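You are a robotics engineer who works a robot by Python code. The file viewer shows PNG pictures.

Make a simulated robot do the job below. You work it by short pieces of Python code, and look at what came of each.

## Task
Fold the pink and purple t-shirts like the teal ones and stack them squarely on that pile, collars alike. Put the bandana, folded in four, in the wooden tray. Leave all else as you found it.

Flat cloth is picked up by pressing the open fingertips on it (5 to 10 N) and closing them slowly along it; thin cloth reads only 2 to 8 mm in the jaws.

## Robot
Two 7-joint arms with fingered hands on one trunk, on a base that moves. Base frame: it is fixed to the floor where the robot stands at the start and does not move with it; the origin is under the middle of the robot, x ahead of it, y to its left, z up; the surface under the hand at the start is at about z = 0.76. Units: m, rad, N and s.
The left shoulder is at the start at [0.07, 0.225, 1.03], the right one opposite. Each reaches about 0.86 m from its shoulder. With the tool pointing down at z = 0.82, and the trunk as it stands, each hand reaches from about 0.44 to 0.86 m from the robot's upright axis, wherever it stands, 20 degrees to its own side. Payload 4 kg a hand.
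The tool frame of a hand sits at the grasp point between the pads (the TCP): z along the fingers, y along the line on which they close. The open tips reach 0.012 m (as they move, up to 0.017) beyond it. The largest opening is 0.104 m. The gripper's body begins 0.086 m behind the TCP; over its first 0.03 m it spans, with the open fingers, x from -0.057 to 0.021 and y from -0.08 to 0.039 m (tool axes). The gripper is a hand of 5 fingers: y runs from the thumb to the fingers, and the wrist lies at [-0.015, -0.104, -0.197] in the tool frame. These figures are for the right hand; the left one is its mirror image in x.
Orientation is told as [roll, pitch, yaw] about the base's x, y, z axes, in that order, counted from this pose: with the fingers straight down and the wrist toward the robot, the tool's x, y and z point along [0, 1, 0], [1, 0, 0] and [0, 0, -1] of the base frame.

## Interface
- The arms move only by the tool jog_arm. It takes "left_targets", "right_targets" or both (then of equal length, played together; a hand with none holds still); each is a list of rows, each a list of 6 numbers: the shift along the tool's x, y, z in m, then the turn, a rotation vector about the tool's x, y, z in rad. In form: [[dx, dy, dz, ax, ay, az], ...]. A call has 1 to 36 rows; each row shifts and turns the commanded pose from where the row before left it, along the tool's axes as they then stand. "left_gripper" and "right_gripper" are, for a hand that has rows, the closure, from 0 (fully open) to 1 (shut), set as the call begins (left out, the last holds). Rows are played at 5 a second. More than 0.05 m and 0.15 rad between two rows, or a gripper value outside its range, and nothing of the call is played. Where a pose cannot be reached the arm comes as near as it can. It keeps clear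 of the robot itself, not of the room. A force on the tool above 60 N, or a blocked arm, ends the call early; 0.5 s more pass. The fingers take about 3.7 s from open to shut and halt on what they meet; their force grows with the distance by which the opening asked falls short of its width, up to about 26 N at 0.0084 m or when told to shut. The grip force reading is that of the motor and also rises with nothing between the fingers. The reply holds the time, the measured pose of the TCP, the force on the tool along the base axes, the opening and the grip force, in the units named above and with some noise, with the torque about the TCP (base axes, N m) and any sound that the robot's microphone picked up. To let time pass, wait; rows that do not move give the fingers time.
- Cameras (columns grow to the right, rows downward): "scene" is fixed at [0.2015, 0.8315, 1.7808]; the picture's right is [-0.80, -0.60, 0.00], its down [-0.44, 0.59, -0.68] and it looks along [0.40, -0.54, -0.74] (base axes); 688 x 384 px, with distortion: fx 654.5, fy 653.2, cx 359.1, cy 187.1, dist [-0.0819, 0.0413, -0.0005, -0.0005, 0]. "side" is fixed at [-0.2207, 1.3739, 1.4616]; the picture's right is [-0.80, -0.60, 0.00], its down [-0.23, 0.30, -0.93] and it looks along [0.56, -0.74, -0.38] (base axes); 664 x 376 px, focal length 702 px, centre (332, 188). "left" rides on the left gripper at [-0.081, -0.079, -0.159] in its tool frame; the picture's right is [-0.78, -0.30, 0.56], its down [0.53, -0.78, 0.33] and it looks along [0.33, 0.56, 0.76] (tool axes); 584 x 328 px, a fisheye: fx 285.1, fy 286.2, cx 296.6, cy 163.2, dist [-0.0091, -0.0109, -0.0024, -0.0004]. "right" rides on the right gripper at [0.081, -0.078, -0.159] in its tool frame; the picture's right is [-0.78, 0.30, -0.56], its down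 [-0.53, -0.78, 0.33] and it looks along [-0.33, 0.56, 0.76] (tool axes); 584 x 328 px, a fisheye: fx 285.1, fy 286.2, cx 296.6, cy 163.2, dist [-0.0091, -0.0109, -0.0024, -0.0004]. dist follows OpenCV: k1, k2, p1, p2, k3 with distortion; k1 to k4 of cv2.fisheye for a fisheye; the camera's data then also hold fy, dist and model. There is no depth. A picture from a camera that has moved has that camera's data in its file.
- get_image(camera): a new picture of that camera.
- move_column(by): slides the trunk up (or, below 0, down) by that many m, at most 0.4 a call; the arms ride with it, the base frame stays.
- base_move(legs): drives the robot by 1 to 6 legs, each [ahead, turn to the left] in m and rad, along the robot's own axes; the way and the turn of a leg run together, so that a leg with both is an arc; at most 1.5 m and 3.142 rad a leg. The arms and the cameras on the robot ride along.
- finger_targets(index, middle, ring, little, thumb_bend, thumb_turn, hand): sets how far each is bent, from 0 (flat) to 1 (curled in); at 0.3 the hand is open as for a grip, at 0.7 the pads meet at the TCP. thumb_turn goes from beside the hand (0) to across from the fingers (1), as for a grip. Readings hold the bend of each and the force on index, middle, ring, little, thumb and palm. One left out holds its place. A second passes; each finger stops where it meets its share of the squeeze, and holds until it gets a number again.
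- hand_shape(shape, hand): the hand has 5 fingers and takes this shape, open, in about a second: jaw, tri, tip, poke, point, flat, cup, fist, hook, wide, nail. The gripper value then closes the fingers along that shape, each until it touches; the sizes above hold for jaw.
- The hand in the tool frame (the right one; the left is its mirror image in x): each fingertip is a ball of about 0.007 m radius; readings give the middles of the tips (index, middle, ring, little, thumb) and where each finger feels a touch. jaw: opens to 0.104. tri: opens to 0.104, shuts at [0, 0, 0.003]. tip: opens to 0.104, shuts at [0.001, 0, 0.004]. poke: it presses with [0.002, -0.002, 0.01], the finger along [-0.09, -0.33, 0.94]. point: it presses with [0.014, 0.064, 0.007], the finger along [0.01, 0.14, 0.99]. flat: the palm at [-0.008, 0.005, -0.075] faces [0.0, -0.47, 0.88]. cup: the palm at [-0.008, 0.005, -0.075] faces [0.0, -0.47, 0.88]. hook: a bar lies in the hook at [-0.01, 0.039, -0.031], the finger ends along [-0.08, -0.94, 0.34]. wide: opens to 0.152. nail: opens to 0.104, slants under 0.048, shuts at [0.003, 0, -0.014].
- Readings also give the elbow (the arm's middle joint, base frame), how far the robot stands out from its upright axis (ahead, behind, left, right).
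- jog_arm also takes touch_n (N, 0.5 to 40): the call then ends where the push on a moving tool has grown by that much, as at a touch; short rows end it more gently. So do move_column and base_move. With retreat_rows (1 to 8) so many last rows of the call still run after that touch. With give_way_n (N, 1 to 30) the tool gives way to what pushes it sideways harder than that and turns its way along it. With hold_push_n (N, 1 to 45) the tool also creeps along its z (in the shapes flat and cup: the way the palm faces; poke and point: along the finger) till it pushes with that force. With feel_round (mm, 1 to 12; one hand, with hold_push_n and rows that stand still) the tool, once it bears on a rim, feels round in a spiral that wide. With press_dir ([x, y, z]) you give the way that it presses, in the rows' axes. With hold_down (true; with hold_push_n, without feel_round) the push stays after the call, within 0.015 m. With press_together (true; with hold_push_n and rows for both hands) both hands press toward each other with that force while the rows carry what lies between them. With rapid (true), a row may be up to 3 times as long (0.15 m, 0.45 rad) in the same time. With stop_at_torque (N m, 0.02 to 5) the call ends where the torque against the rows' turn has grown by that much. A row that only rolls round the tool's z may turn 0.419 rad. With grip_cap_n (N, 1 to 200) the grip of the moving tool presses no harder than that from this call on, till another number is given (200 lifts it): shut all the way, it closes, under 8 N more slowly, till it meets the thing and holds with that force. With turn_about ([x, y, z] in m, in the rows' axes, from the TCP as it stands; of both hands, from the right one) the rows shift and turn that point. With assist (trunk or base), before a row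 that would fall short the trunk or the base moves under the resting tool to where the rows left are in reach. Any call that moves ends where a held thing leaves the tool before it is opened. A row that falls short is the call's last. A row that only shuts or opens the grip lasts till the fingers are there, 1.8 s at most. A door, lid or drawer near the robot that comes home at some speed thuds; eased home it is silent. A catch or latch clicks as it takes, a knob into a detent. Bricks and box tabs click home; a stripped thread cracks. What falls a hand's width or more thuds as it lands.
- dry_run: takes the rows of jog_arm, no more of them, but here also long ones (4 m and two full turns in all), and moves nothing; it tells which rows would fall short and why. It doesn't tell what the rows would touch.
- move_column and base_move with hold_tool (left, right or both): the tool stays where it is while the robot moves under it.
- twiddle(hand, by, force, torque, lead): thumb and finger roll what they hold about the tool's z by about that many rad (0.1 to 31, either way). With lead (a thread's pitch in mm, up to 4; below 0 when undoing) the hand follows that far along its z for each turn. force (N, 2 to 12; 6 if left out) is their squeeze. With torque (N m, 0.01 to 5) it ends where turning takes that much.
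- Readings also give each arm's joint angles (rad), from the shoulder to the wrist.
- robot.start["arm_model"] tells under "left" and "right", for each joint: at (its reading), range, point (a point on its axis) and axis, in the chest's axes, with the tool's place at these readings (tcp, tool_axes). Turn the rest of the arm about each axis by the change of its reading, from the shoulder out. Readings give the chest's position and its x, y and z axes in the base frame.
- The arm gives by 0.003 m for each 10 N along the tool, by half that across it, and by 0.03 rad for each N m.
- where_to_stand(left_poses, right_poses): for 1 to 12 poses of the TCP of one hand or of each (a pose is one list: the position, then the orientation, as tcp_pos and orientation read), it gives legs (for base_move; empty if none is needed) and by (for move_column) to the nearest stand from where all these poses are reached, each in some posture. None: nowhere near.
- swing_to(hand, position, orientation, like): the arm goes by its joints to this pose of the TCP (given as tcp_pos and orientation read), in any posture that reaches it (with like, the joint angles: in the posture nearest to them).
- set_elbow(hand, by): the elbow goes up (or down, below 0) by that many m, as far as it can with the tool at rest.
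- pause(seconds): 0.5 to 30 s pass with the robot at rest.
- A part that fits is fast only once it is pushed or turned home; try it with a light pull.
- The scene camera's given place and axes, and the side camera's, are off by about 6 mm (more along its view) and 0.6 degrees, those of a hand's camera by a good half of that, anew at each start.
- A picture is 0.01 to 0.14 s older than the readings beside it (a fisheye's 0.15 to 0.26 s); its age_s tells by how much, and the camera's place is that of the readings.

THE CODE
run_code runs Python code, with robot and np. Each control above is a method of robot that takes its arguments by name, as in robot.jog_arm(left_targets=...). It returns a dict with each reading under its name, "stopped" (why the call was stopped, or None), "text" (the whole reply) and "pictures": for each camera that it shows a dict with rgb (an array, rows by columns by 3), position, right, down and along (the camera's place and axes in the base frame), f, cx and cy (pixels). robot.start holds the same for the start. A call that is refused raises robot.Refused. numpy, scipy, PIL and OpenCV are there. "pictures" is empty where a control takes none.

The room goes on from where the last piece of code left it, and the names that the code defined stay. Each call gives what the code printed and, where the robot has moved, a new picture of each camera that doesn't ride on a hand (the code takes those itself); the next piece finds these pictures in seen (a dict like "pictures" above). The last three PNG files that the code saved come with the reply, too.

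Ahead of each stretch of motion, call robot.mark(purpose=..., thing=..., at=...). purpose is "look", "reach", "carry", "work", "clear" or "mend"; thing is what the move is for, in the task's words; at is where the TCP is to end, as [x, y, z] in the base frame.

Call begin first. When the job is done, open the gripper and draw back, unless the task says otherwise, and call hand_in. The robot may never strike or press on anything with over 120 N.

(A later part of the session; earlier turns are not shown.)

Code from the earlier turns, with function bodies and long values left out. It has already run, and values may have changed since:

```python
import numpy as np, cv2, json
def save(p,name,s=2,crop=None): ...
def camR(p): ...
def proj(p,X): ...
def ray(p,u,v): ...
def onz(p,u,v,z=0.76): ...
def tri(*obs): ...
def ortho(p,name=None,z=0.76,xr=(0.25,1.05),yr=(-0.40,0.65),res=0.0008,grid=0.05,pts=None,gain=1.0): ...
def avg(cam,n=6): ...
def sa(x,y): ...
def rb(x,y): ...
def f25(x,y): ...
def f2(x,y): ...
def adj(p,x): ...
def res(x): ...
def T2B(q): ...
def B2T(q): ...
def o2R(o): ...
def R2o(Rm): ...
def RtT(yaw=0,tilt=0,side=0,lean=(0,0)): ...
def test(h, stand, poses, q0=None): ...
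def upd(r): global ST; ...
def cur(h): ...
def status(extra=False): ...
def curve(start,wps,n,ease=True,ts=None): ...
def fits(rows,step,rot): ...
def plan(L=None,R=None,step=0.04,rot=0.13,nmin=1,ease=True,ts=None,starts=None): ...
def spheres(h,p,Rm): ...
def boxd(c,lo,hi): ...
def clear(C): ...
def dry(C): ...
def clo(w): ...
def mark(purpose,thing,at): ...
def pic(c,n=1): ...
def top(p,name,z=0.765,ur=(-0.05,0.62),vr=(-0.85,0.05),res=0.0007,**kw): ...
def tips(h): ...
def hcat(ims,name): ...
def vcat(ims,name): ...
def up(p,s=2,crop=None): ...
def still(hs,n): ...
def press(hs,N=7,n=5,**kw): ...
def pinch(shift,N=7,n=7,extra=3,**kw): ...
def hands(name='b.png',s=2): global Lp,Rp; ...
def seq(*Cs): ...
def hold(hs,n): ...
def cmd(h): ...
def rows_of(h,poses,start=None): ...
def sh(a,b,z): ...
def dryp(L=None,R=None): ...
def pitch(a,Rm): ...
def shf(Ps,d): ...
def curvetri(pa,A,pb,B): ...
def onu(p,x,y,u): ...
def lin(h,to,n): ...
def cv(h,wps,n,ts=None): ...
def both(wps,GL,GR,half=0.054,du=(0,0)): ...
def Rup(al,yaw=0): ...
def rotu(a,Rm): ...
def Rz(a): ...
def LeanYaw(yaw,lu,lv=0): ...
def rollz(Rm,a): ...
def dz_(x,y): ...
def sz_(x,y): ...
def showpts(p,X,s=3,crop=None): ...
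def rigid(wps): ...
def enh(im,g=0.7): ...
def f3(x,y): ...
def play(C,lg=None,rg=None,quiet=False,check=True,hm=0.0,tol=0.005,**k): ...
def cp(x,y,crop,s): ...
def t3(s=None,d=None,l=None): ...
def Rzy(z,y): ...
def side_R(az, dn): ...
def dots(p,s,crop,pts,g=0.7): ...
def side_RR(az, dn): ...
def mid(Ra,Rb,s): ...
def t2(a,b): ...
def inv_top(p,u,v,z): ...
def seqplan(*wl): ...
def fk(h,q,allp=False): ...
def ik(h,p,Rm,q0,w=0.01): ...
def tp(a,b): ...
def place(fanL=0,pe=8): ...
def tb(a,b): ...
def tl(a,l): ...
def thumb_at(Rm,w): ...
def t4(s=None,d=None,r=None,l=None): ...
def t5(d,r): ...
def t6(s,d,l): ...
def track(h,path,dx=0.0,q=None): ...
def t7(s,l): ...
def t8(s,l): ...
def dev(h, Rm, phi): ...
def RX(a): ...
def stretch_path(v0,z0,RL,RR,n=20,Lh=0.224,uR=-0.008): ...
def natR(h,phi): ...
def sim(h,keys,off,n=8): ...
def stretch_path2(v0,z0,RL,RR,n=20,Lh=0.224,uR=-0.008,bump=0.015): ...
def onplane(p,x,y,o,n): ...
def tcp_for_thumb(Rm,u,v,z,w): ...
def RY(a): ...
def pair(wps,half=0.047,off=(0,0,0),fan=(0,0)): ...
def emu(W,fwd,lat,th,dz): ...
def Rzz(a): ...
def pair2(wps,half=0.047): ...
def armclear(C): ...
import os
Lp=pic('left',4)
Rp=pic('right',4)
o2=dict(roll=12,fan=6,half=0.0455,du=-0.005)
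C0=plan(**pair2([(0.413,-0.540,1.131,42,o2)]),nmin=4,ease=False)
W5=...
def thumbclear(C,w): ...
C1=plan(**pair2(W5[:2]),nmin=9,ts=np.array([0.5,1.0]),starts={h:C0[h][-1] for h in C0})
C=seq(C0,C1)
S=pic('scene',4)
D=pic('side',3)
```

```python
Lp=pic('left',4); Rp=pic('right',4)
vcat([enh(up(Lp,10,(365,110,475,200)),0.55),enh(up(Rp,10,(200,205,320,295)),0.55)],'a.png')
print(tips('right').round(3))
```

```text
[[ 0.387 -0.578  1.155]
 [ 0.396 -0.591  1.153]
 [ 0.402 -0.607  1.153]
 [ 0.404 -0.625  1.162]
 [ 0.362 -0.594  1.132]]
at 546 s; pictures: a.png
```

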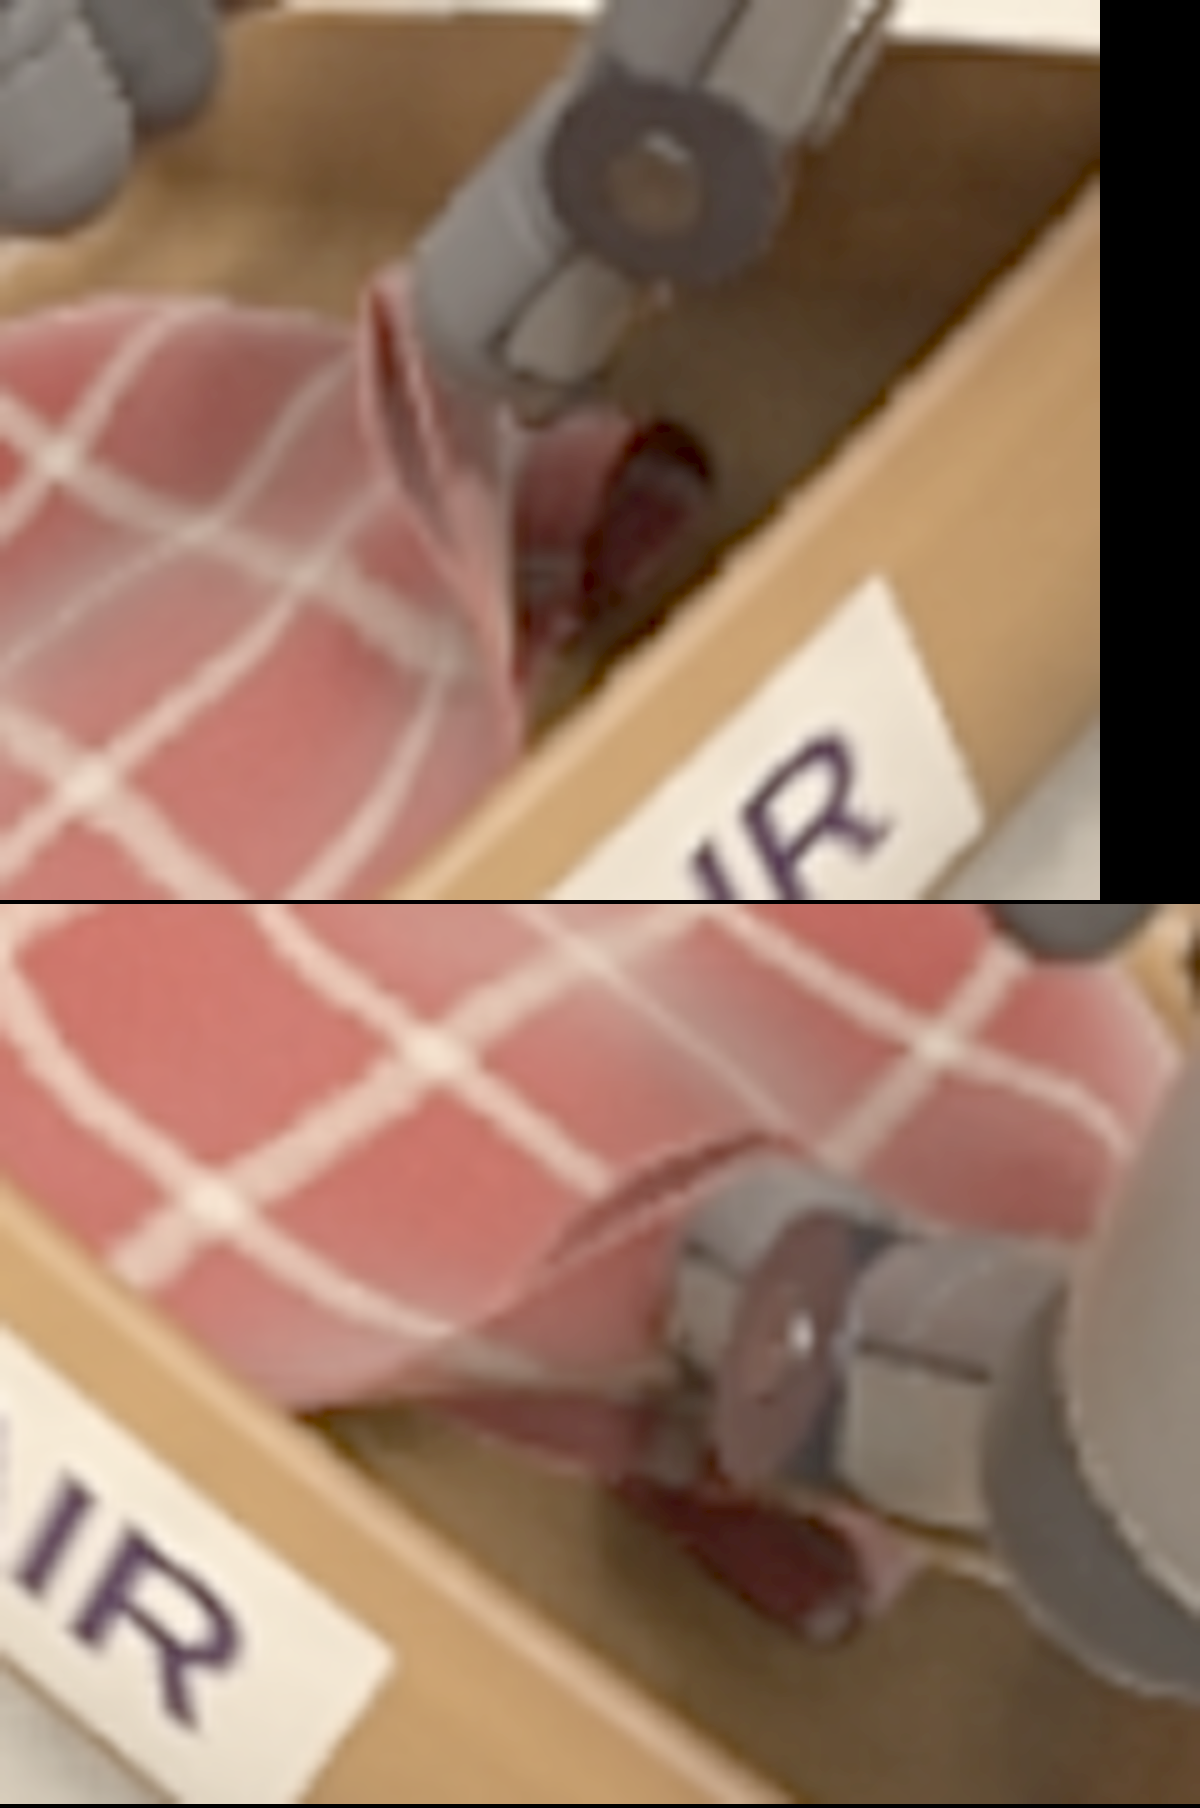

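```python
(pl,Rl0),(pr,Rr0)=cur('left'),cur('right')
Lw=[((0.362,-0.488,1.155),Rl0),((0.343,-0.48,1.19),Rl0),((0.315,-0.468,1.245),RY(12)@Rl0)]
Rw=[((0.364,-0.607,1.149),Rr0),((0.345,-0.618,1.185),Rr0),((0.315,-0.622,1.245),RY(12)@Rr0)]
C=plan(L=Lw,R=Rw,nmin=14,ts=np.array([0.36,0.68,1.0])); print(clear(C),armclear(C),thumbclear(C,0.022))
mark('clear','bandana',Rw[-1][0])
play(C)
S=pic('scene',4); D=pic('side',3); vcat([up(D,8,(245,0,385,90)),up(S,7,(255,0,415,80))],'a.png'); hands()
```

```text
{'left': {'shelf': np.float64(0.053), 'wall': np.float64(0.18), 'table': np.float64(0.383)}, 'right': {'shelf': np.float64(0.054), 'wall': np.float64(0.172), 'table': np.float64(0.384)}, 'hands': np.float64(0.048)} {'left': np.float64(0.124), 'right': np.float64(0.12)} 0.0094
t 549.8 stopped None base [-0.282 -0.34 ] hd -8.7 chest z 1.3461
  left [ 0.3154 -0.4694  1.2458] rpy [ -8. -26. -18.] F [-0.4 -2.1  0.1] open 0.023 grip 0.1 ff [0.0, 0.0, 0.1, 0.0, 0.0, 0.0] elb [ 0.12 -0.12  1.2 ]
  right [ 0.3153 -0.6214  1.245 ] rpy [ 15. -26.  19.] F [ 1.9 -0.7  1.1] open 0.0221 grip 0.0 ff [0.0, 0.0, 0.0, 0.0, 0.1, 0.0] elb [-0.1  -0.83  1.49]
at 550 s; pictures: scene, side, a.png, b.png
```

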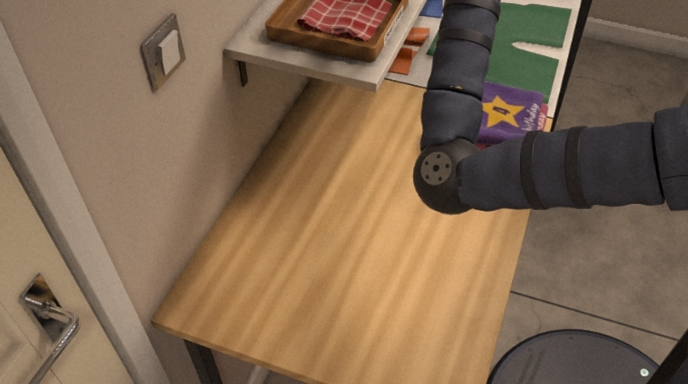

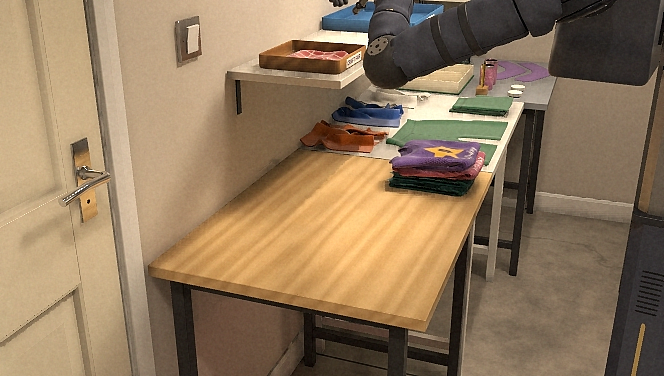

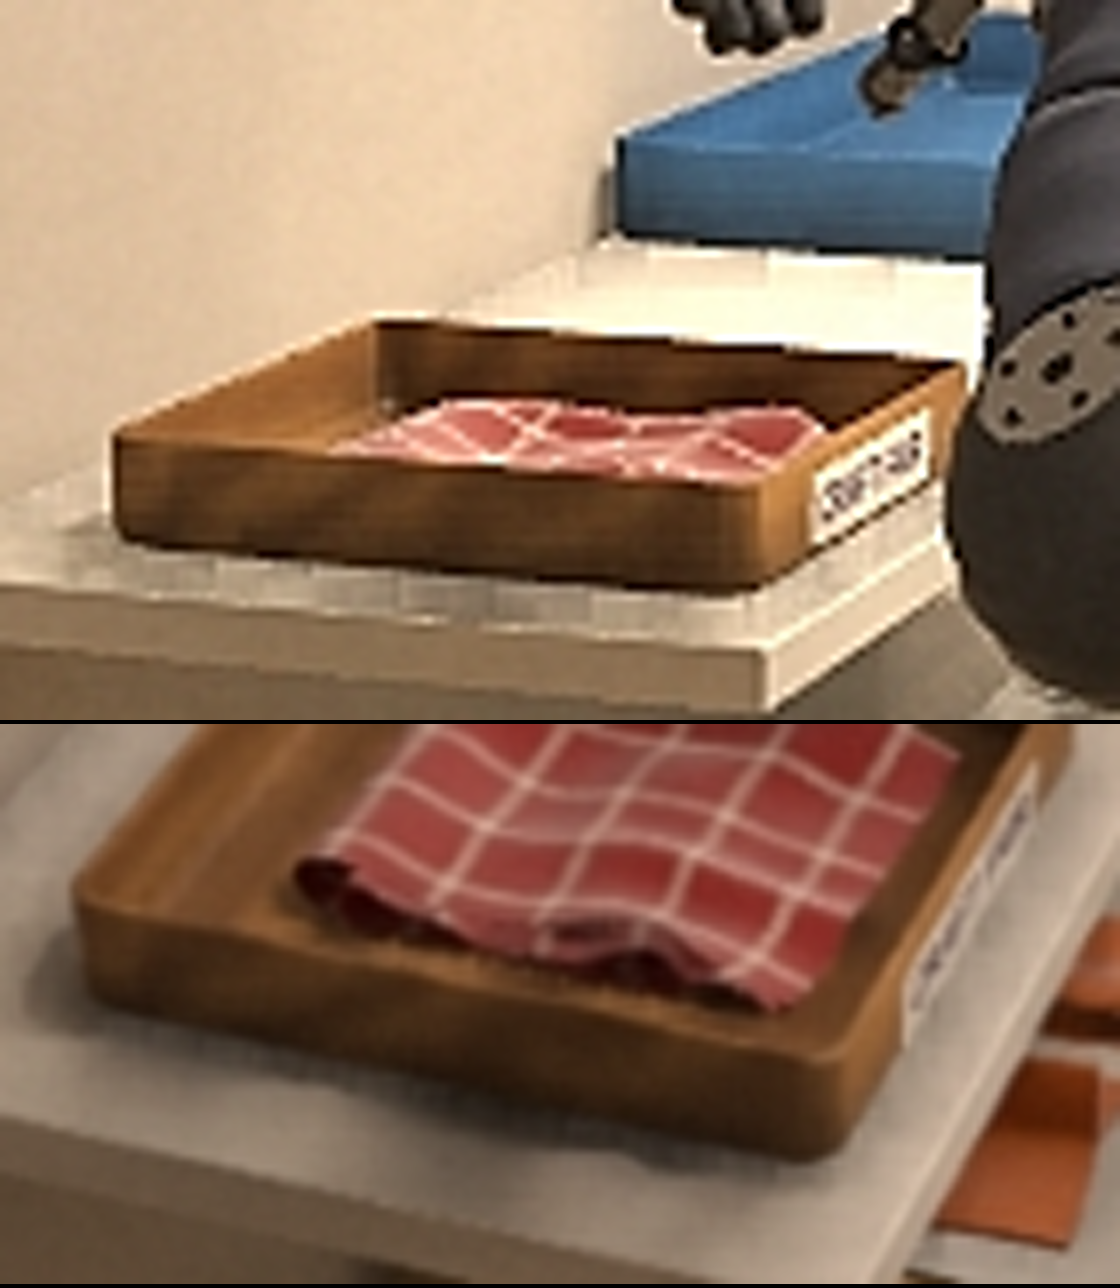

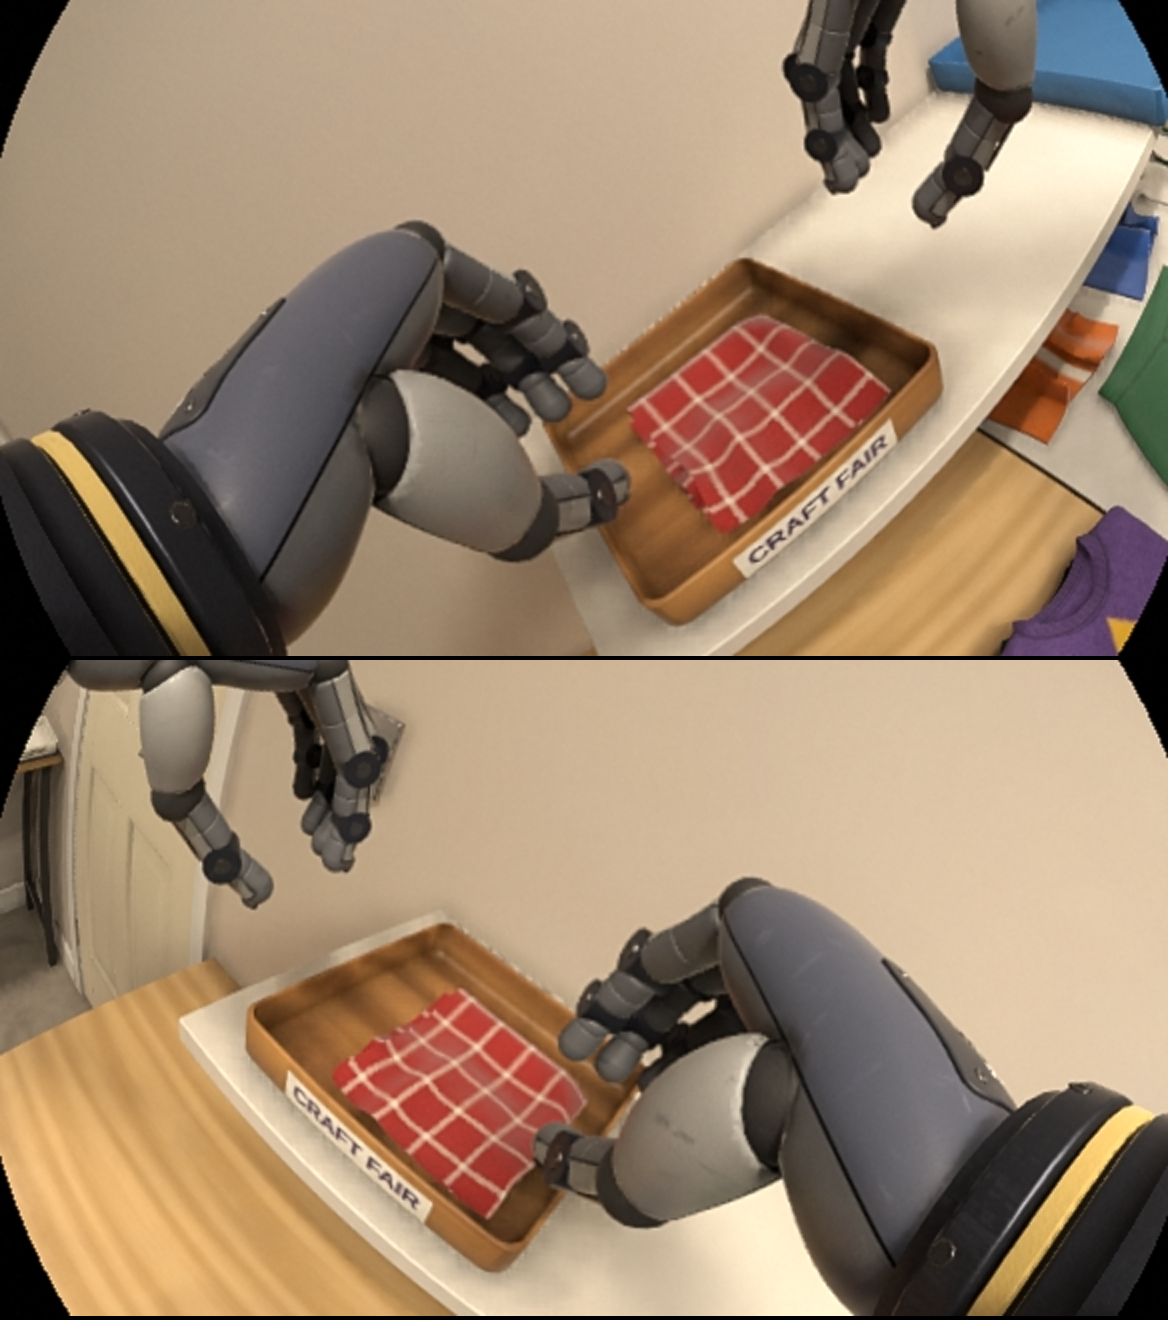

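```python
Lp=pic('left',4); Rp=pic('right',4)
hcat([top(S,'t1.png',z=1.106,ur=(0.3,0.56),vr=(-0.66,-0.41),res=0.0004),top(Lp,'t2.png',z=1.106,ur=(0.3,0.56),vr=(-0.66,-0.41),res=0.0004),top(Rp,'t3.png',z=1.106,ur=(0.3,0.56),vr=(-0.66,-0.41),res=0.0004)],'c.png')
for f in ('t1.png','t2.png','t3.png'): os.remove(f)
vcat([enh(up(Lp,7,(300,145,460,275)),0.8),enh(up(Rp,7,(150,155,310,290)),0.8)],'a.png')
```

```text
at 550 s; pictures: c.png, a.png
```

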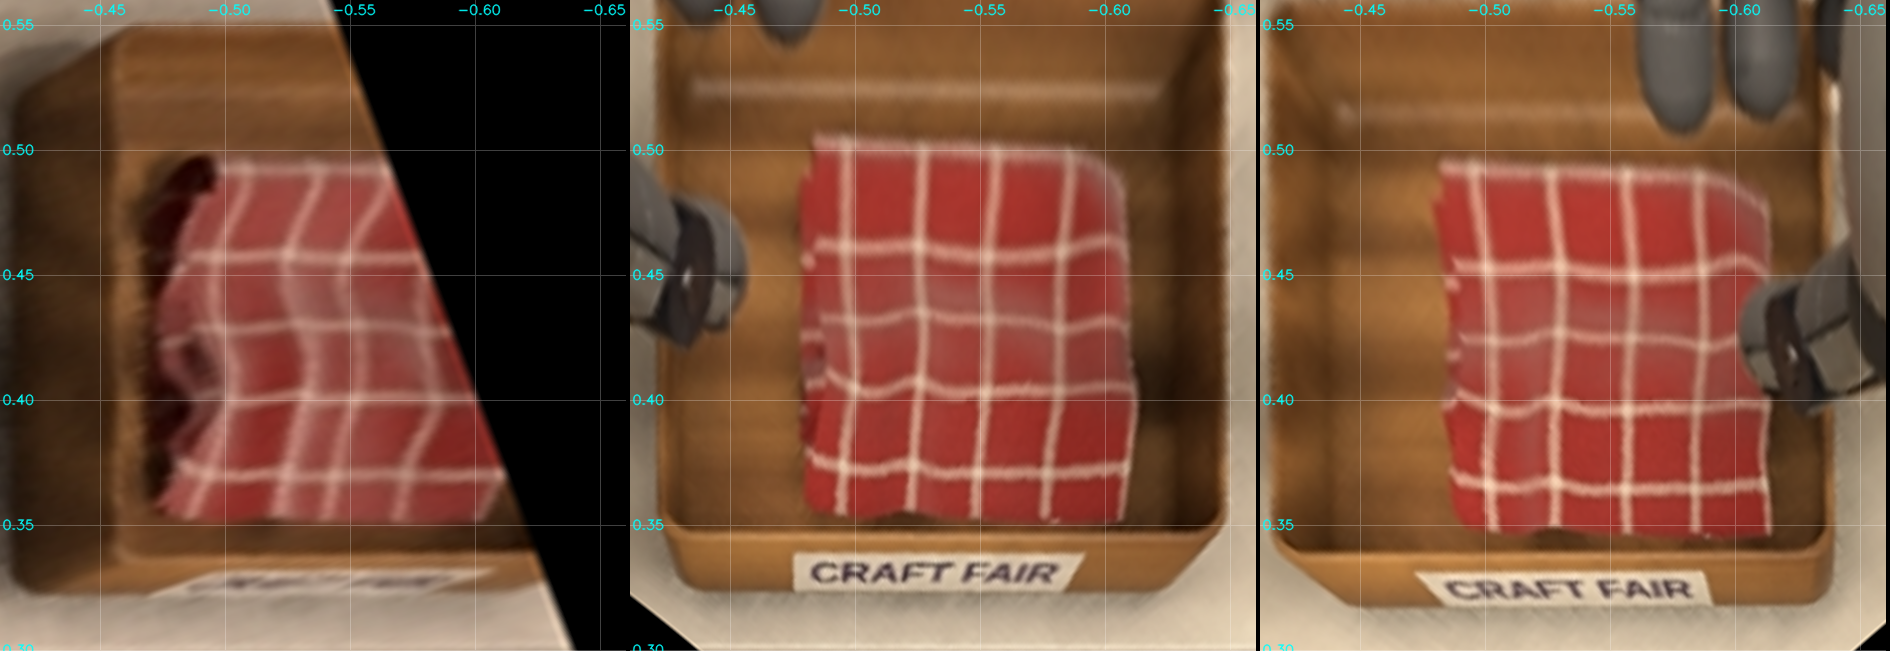

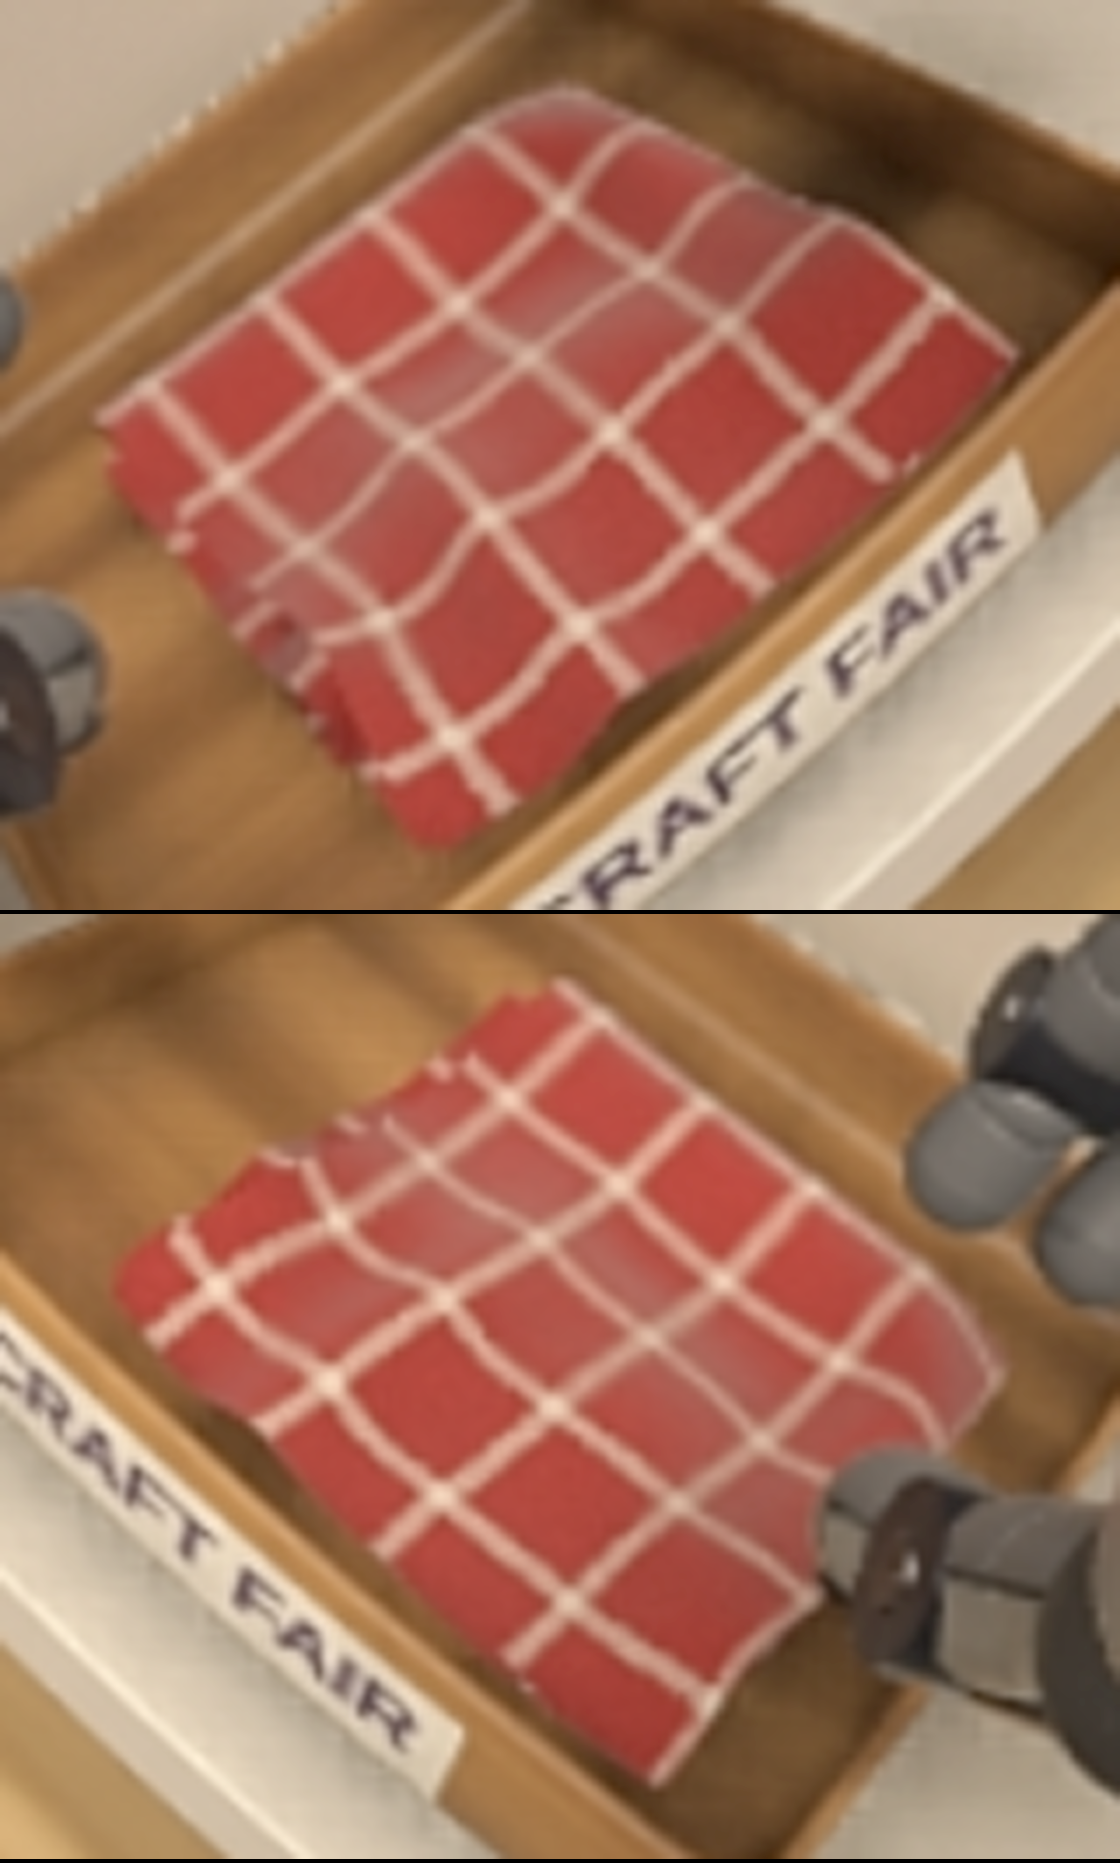

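```python
(pl,Rl0),(pr,Rr0)=cur('left'),cur('right')
Lw=[((0.17,-0.36,1.225),RY(10)@Rl0)]; Rw=[((0.16,-0.66,1.215),RY(12)@Rr0)]
C=plan(L=Lw,R=Rw,nmin=14); print(clear(C),armclear(C),dryp(C['left'],C['right']))
mark('clear','bandana',Rw[-1][0])
play(C,lg=0.0,rg=0.0)
S=pic('scene',4); D=pic('side',4); vcat([up(D,2),up(S,2)],'a.png'); hands()
```

```text
{'left': {'shelf': np.float64(0.167), 'wall': np.float64(0.228), 'table': np.float64(0.481)}, 'right': {'shelf': np.float64(0.158), 'wall': np.float64(0.225), 'table': np.float64(0.467)}, 'hands': np.float64(0.105)} {'left': np.float64(0.24), 'right': np.float64(0.252)} right hand would fall short: row 10, 12 (row 10: joint 3, 7 at its end (1 is at the shoulder); short by 0.008 m and 0.017 rad; another posture of the arm reaches the last pose; with assist the robot looks for a place from which the rows are in reach)
Traceback (most recent call last):
  File "code188", line 5, in <module>
    play(C,lg=0.0,rg=0.0)
    ~~~~^^^^^^^^^^^^^^^^^
  File "code59", line 9, in play
    t=dry(Cd); assert t.startswith('every'),t
                      ~~~~~~~~~~~~^^^^^^^^^
AssertionError: right hand would fall short: row 10, 12 (row 10: joint 3, 7 at its end (1 is at the shoulder); short by 0.008 m and 0.017 rad; another posture of the arm reaches the last pose; with assist the robot looks for a place from which the rows are in reach)
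left fingertips at the last pose, as now bent (base frame): [[0.573, 0.097, 1.228], [0.574, 0.114, 1.225], [0.574, 0.131, 1.225], [0.575, 0.148, 1.235], [0.537, 0.104, 1.217]]
right fingertips at the last pose, as now bent (base frame): [[0.638, -0.171, 1.218], [0.649, -0.184, 1.213], [0.659, -0.198, 1.212], [0.668, -0.213, 1.218], [0.612, -0.196, 1.208]]
at 550 s; pictures: scene, side
```

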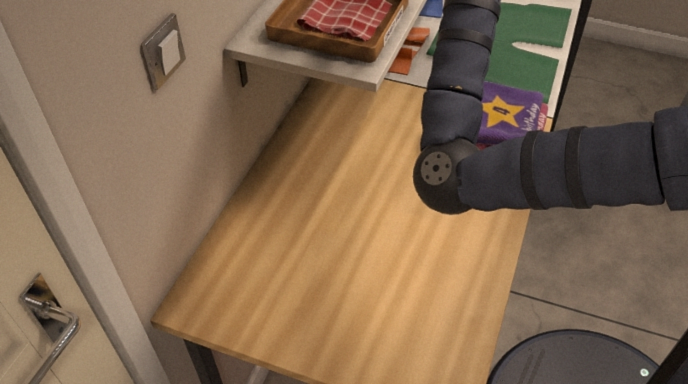

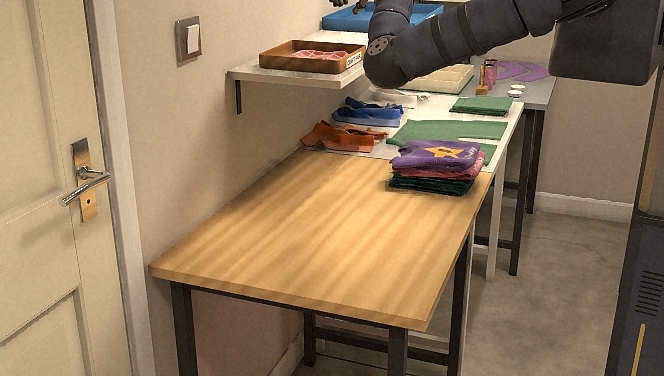

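```python
for pR_,Rr_ in [((0.16,-0.66,1.17),Rr0),((0.17,-0.66,1.16),RY(-8)@Rr0),((0.18,-0.68,1.20),Rzz(-12)@Rr0),((0.2,-0.66,1.2),Rr0)]:
    Lw=[((0.16,-0.36,1.20),RY(8)@Rl0)]; Rw=[(pR_,Rr_)]
    C=plan(L=Lw,R=Rw,nmin=14); t=dry(C); print(clear(C),armclear(C),t[:80])
    if t.startswith('every'): break
mark('clear','bandana',Rw[-1][0])
play(C,lg=0.0,rg=0.0)
S=pic('scene',4); D=pic('side',4); vcat([up(D,2),up(S,2)],'a.png'); hands()
```

```text
{'left': {'shelf': np.float64(0.155), 'wall': np.float64(0.228), 'table': np.float64(0.457)}, 'right': {'shelf': np.float64(0.137), 'wall': np.float64(0.225), 'table': np.float64(0.419)}, 'hands': np.float64(0.105)} {'left': np.float64(0.239), 'right': np.float64(0.25)} every row is in reach
left fingertips at the last pose, as now bent (base frame)
t 553.2 stopped None base [-0.282 -0.34 ] hd -8.7 chest z 1.3458
  left [ 0.1597 -0.3601  1.2   ] rpy [-10. -19. -17.] F [ 0.1 -1.7  1.2] open 0.0967 grip 0.0 ff [0.0, 0.0, 0.1, 0.0, 0.0, 0.0] elb [ 0.07 -0.04  1.15]
  right [ 0.16   -0.661   1.1703] rpy [ 15. -26.  20.] F [ 0.1 -0.1  1.9] open 0.104 grip 0.0 ff [0.0, 0.0, 0.0, 0.0, 0.0, 0.0] elb [-0.26 -0.9   1.36]
at 555 s; pictures: scene, side, a.png, b.png
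```

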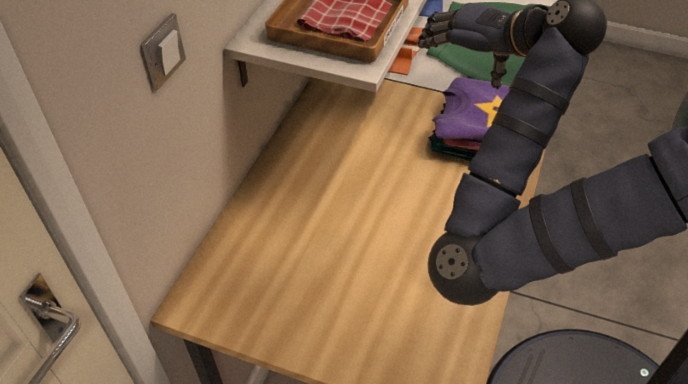

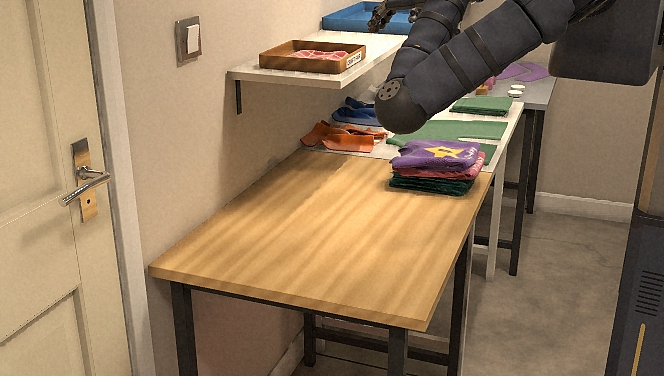

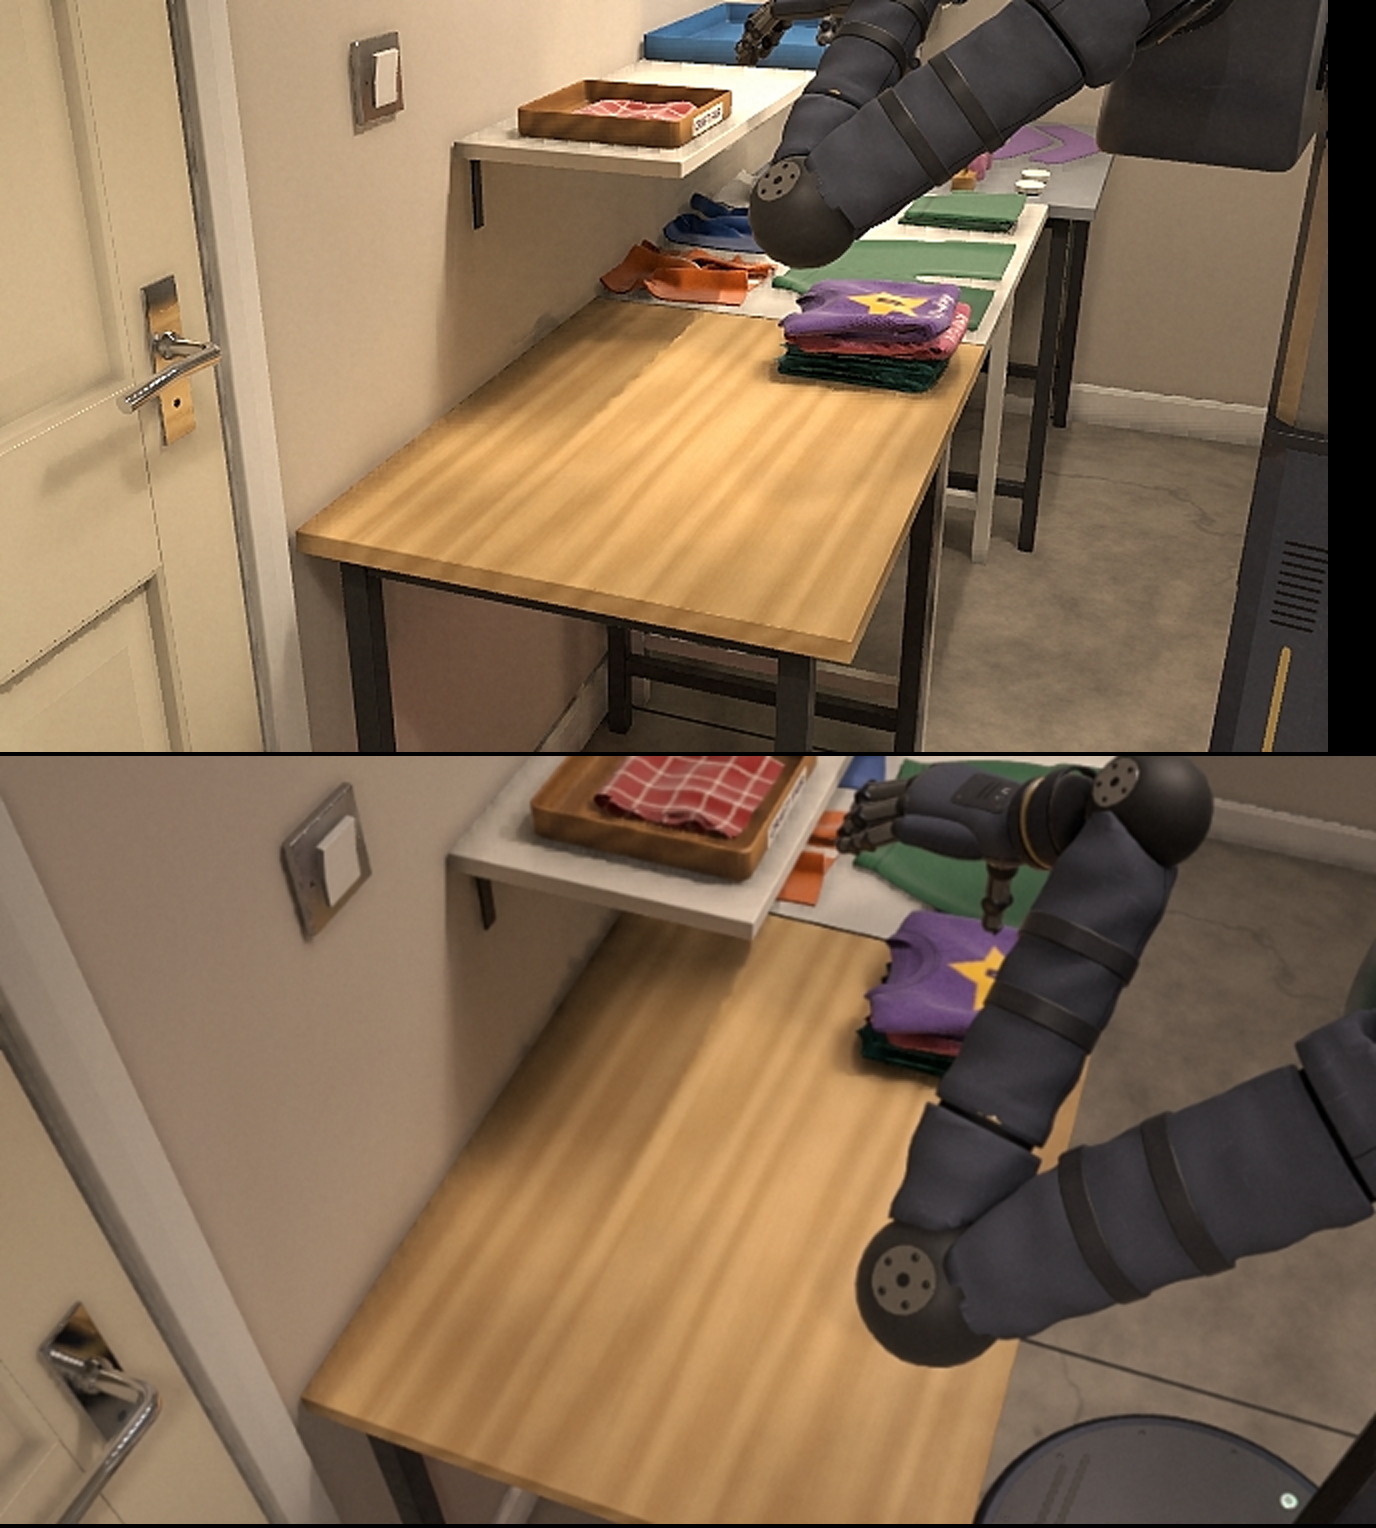

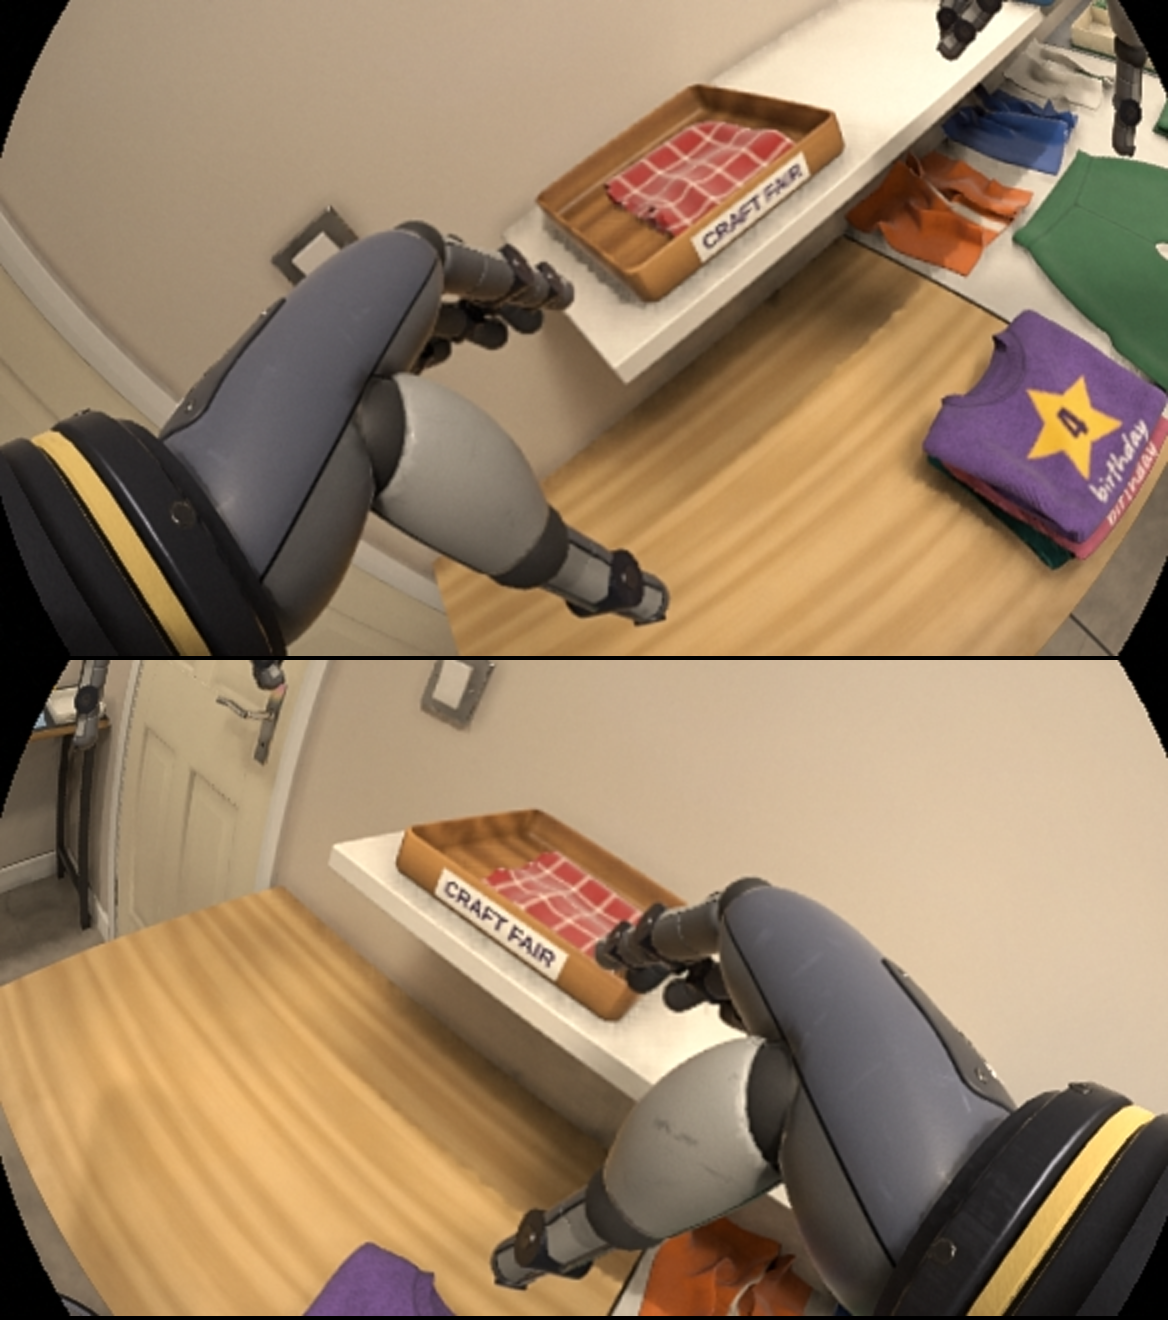

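```python
P0=robot.start['pictures']; print(list(P0))
vcat([hcat([up(P0['side'],2,(160,0,580,230)),up(D,2,(160,0,580,230))],'t1.png'),hcat([up(P0['scene'],2,(135,0,585,200)),up(S,2,(135,0,585,200))],'t2.png')],'a.png')
for f in ('t1.png','t2.png'): os.remove(f)
top(Lp,'c.png',z=0.855,ur=(-0.03,0.32),vr=(-0.82,-0.5),res=0.0005)
```

```text
['scene', 'right', 'left', 'side']
Traceback (most recent call last):
  File "code190", line 2, in <module>
    vcat([hcat([up(P0['side'],2,(160,0,580,230)),up(D,2,(160,0,580,230))],'t1.png'),hcat([up(P0['scene'],2,(135,0,585,200)),up(S,2,(135,0,585,200))],'t2.png')],'a.png')
    ~~~~^^^^^^^^^^^^^^^^^^^^^^^^^^^^^^^^^^^^^^^^^^^^^^^^^^^^^^^^^^^^^^^^^^^^^^^^^^^^^^^^^^^^^^^^^^^^^^^^^^^^^^^^^^^^^^^^^^^^^^^^^^^^^^^^^^^^^^^^^^^^^^^^^^^^^^^^^^^^^^^^
  File "code8", line 12, in vcat
    W=max(i.shape[1] for i in ims); Image.fromarray(np.vstack([np.pad(i,((0,4),(0,W-i.shape[1]),(0,0))) for i in ims])).save(name)
  File "code8", line 12, in <genexpr>
    W=max(i.shape[1] for i in ims); Image.fromarray(np.vstack([np.pad(i,((0,4),(0,W-i.shape[1]),(0,0))) for i in ims])).save(name)
          ^^^^^^^
AttributeError: 'NoneType' object has no attribute 'shape'
at 555 s; pictures: t1.png, t2.png
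```

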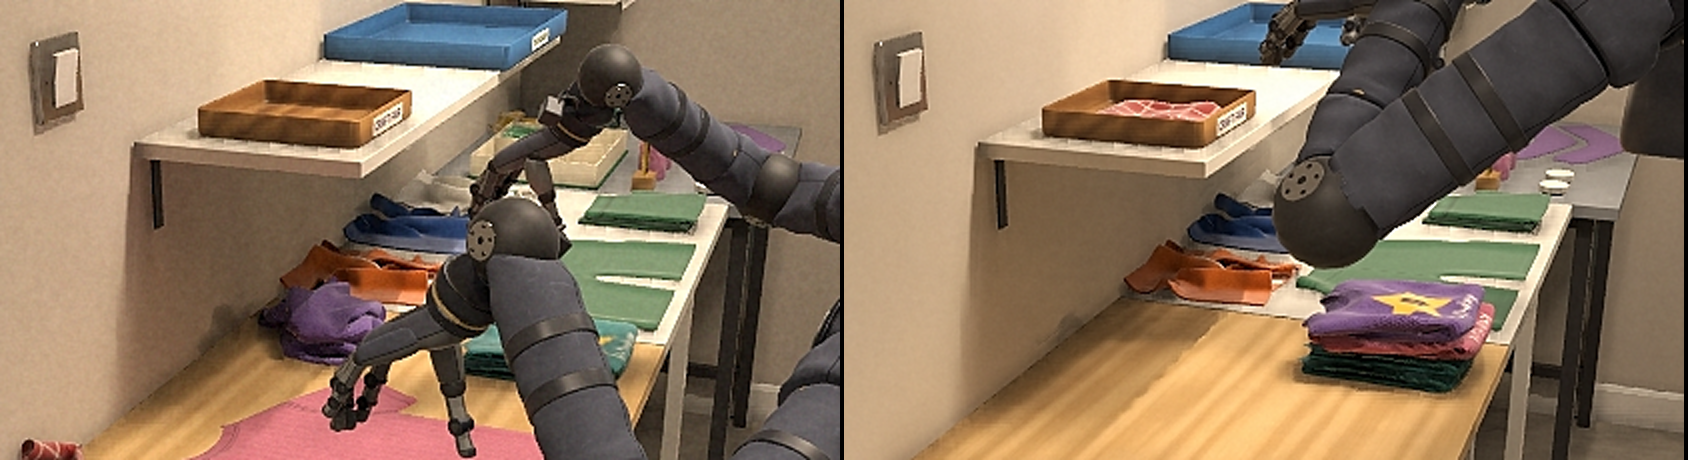

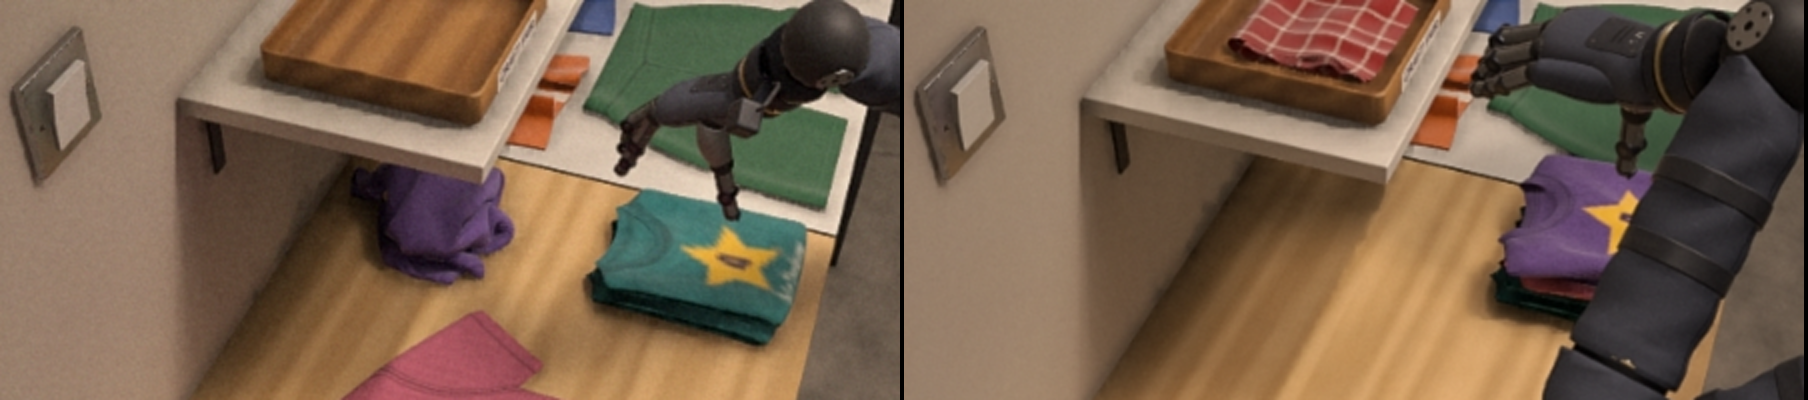

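Request:
hand_in()

```text
Handed in.
```

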